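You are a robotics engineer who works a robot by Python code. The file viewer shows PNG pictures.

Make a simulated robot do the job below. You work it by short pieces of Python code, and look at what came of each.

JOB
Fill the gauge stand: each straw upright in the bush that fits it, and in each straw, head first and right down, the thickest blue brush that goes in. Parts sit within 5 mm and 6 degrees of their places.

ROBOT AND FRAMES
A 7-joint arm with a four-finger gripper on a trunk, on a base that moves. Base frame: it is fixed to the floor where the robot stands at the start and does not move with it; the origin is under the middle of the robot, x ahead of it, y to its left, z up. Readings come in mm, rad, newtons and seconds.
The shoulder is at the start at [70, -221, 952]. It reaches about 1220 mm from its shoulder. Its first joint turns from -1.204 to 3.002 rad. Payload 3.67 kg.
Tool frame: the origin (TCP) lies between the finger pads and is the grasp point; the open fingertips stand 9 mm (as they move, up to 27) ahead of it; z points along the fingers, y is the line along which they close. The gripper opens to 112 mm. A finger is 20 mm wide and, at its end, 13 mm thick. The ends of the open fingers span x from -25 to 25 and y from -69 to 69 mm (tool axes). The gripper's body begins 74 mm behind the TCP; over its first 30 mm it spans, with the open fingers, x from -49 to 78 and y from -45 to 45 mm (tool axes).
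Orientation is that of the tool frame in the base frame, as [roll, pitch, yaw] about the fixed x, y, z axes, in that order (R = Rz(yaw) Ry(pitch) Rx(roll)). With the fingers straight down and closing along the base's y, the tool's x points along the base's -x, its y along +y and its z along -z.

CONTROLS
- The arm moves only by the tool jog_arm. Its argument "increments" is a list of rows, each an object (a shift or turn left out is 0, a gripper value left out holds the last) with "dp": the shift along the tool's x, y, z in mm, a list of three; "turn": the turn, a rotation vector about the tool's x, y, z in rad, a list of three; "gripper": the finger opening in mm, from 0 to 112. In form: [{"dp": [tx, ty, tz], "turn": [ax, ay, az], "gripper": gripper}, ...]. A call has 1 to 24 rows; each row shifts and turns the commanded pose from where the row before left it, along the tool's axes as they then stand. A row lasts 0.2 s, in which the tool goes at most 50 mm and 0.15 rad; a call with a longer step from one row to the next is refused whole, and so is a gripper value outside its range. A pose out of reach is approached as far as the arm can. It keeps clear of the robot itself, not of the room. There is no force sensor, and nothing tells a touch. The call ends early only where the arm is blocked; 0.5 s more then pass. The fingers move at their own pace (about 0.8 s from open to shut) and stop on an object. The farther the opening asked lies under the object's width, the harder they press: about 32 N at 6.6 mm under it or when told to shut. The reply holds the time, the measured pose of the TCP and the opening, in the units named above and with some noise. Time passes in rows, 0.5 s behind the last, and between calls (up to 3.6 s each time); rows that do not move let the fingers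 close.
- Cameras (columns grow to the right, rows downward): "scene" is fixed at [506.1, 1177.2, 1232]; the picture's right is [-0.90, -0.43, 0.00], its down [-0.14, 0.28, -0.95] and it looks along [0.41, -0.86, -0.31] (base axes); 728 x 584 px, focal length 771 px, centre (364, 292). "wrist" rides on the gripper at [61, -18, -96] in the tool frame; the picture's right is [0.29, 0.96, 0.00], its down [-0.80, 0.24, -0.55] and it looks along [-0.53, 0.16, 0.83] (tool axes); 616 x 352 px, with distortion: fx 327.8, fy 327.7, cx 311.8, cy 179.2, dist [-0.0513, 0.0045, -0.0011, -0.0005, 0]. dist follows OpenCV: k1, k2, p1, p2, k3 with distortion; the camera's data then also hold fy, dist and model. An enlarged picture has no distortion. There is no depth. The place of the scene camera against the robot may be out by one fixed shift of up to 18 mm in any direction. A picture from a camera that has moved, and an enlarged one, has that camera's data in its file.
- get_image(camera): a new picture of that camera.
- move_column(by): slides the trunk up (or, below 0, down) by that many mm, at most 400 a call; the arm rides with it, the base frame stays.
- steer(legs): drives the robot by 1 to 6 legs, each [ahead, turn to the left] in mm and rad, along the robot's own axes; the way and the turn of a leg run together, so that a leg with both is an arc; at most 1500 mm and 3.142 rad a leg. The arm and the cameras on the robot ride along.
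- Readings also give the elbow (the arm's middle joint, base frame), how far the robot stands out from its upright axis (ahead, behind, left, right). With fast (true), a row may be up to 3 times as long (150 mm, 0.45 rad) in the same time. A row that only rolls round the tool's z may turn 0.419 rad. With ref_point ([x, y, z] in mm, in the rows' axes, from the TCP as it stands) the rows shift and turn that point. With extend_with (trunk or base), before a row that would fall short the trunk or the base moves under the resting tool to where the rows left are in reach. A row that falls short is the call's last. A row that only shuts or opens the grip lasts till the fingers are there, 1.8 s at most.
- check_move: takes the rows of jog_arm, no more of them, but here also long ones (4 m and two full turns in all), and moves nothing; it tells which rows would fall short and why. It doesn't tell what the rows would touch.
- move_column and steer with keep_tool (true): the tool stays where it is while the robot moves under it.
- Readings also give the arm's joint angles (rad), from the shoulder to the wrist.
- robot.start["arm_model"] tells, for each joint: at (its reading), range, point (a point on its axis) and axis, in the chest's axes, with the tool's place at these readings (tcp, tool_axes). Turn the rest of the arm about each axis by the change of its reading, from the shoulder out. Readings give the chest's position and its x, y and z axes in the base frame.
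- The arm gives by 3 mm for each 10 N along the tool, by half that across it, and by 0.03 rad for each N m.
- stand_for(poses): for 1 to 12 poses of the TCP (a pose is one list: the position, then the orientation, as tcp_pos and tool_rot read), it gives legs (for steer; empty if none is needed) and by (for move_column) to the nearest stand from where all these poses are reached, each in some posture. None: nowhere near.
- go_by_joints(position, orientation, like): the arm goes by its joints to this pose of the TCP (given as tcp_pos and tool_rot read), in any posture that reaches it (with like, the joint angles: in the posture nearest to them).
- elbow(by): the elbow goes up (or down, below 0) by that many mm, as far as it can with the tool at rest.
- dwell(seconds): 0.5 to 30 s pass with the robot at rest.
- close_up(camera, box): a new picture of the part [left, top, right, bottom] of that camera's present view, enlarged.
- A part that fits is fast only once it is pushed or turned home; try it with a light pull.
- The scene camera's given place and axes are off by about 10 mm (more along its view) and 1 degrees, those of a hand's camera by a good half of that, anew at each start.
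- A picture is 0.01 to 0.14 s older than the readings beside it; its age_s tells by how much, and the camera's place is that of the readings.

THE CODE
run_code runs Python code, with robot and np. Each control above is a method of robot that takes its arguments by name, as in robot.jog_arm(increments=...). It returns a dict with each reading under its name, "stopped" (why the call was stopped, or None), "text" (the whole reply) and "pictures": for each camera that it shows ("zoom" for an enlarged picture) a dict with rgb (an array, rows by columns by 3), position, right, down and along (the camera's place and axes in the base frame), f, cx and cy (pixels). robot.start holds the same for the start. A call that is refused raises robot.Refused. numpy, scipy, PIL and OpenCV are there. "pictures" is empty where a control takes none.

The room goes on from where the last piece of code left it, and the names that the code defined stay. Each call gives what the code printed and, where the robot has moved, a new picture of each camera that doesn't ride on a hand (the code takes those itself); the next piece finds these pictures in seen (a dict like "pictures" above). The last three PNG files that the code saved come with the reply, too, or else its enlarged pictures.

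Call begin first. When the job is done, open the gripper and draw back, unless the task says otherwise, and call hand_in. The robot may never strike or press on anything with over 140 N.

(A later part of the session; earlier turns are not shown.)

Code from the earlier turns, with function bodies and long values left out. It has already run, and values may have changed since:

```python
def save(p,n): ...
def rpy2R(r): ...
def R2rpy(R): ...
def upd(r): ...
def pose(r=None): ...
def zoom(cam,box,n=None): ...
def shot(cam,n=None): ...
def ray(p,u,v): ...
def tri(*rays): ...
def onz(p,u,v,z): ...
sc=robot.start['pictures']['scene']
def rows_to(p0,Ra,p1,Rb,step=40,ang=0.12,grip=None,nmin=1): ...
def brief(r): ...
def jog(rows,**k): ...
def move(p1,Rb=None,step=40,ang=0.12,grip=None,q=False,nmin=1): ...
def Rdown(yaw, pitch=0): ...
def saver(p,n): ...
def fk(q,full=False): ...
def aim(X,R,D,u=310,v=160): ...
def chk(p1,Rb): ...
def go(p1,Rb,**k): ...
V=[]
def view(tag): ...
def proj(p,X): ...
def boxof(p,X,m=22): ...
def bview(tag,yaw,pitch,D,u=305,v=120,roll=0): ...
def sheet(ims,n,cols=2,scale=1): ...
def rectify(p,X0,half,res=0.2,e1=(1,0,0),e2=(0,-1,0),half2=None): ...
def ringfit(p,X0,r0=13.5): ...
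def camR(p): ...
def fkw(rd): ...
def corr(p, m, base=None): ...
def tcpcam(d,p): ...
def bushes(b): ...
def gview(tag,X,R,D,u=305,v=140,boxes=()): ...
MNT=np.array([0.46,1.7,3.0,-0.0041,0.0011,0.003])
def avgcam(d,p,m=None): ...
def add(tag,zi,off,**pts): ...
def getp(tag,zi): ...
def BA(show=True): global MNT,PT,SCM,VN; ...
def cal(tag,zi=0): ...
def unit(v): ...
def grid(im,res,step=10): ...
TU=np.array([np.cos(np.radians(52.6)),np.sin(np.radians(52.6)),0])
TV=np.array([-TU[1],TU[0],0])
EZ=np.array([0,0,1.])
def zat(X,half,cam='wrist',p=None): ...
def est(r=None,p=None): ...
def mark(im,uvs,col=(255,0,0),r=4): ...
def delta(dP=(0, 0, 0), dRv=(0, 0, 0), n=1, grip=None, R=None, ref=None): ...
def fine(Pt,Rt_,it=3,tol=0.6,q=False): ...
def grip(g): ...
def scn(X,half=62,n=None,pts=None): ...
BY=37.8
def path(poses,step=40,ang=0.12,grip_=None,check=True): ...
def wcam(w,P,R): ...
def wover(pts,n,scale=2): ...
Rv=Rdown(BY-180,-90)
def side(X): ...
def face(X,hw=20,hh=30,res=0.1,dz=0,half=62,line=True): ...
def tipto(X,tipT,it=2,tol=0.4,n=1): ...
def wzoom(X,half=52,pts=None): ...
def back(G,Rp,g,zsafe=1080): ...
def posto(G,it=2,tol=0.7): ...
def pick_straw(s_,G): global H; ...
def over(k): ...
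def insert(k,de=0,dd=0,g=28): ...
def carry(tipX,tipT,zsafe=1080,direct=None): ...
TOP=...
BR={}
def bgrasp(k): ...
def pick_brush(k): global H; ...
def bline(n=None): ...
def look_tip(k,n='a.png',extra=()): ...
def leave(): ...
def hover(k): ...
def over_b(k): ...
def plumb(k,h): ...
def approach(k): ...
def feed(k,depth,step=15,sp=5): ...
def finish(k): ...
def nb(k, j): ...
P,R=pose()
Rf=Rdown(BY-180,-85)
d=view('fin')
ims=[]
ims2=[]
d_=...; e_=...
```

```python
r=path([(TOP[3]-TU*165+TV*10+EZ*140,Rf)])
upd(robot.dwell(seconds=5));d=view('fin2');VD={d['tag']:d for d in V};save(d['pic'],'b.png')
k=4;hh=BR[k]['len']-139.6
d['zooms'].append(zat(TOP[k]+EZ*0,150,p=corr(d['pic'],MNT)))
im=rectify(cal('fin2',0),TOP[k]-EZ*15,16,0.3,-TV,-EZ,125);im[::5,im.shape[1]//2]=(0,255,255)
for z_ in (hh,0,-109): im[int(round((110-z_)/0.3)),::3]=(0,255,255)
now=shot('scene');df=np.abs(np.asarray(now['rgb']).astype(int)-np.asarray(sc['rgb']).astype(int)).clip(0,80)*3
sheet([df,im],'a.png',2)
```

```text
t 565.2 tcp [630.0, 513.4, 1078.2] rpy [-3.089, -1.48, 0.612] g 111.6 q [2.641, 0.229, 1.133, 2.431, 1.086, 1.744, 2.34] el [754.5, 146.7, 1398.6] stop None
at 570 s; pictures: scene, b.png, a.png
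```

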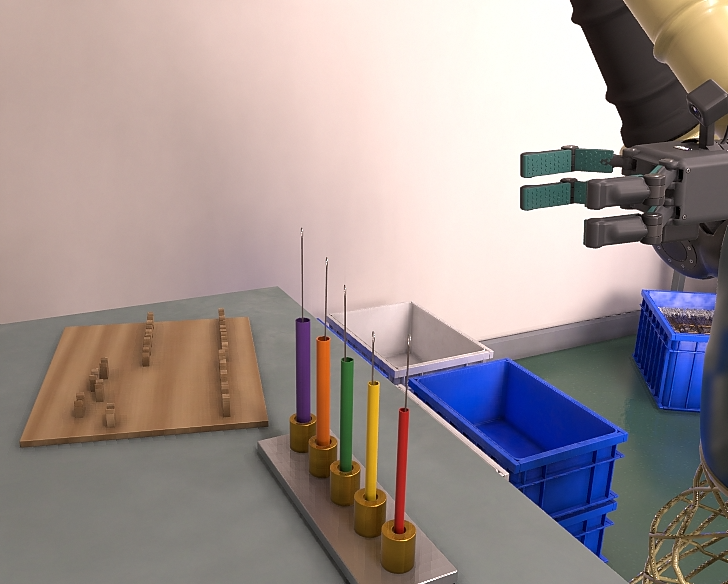

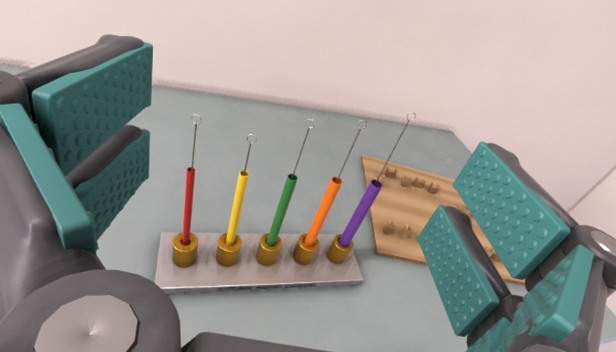

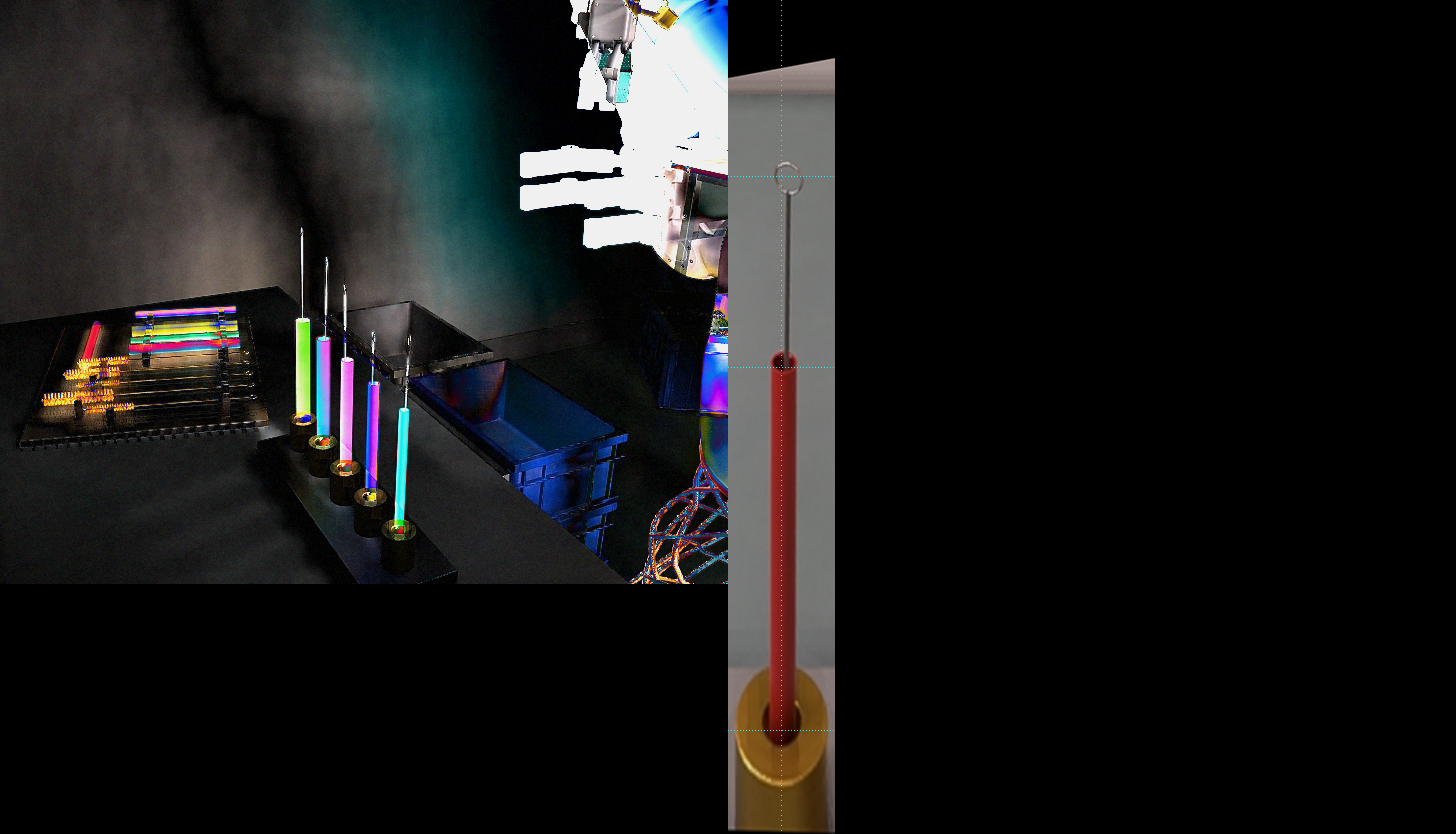

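Request:
hand_in()

```text
Handed in.
```

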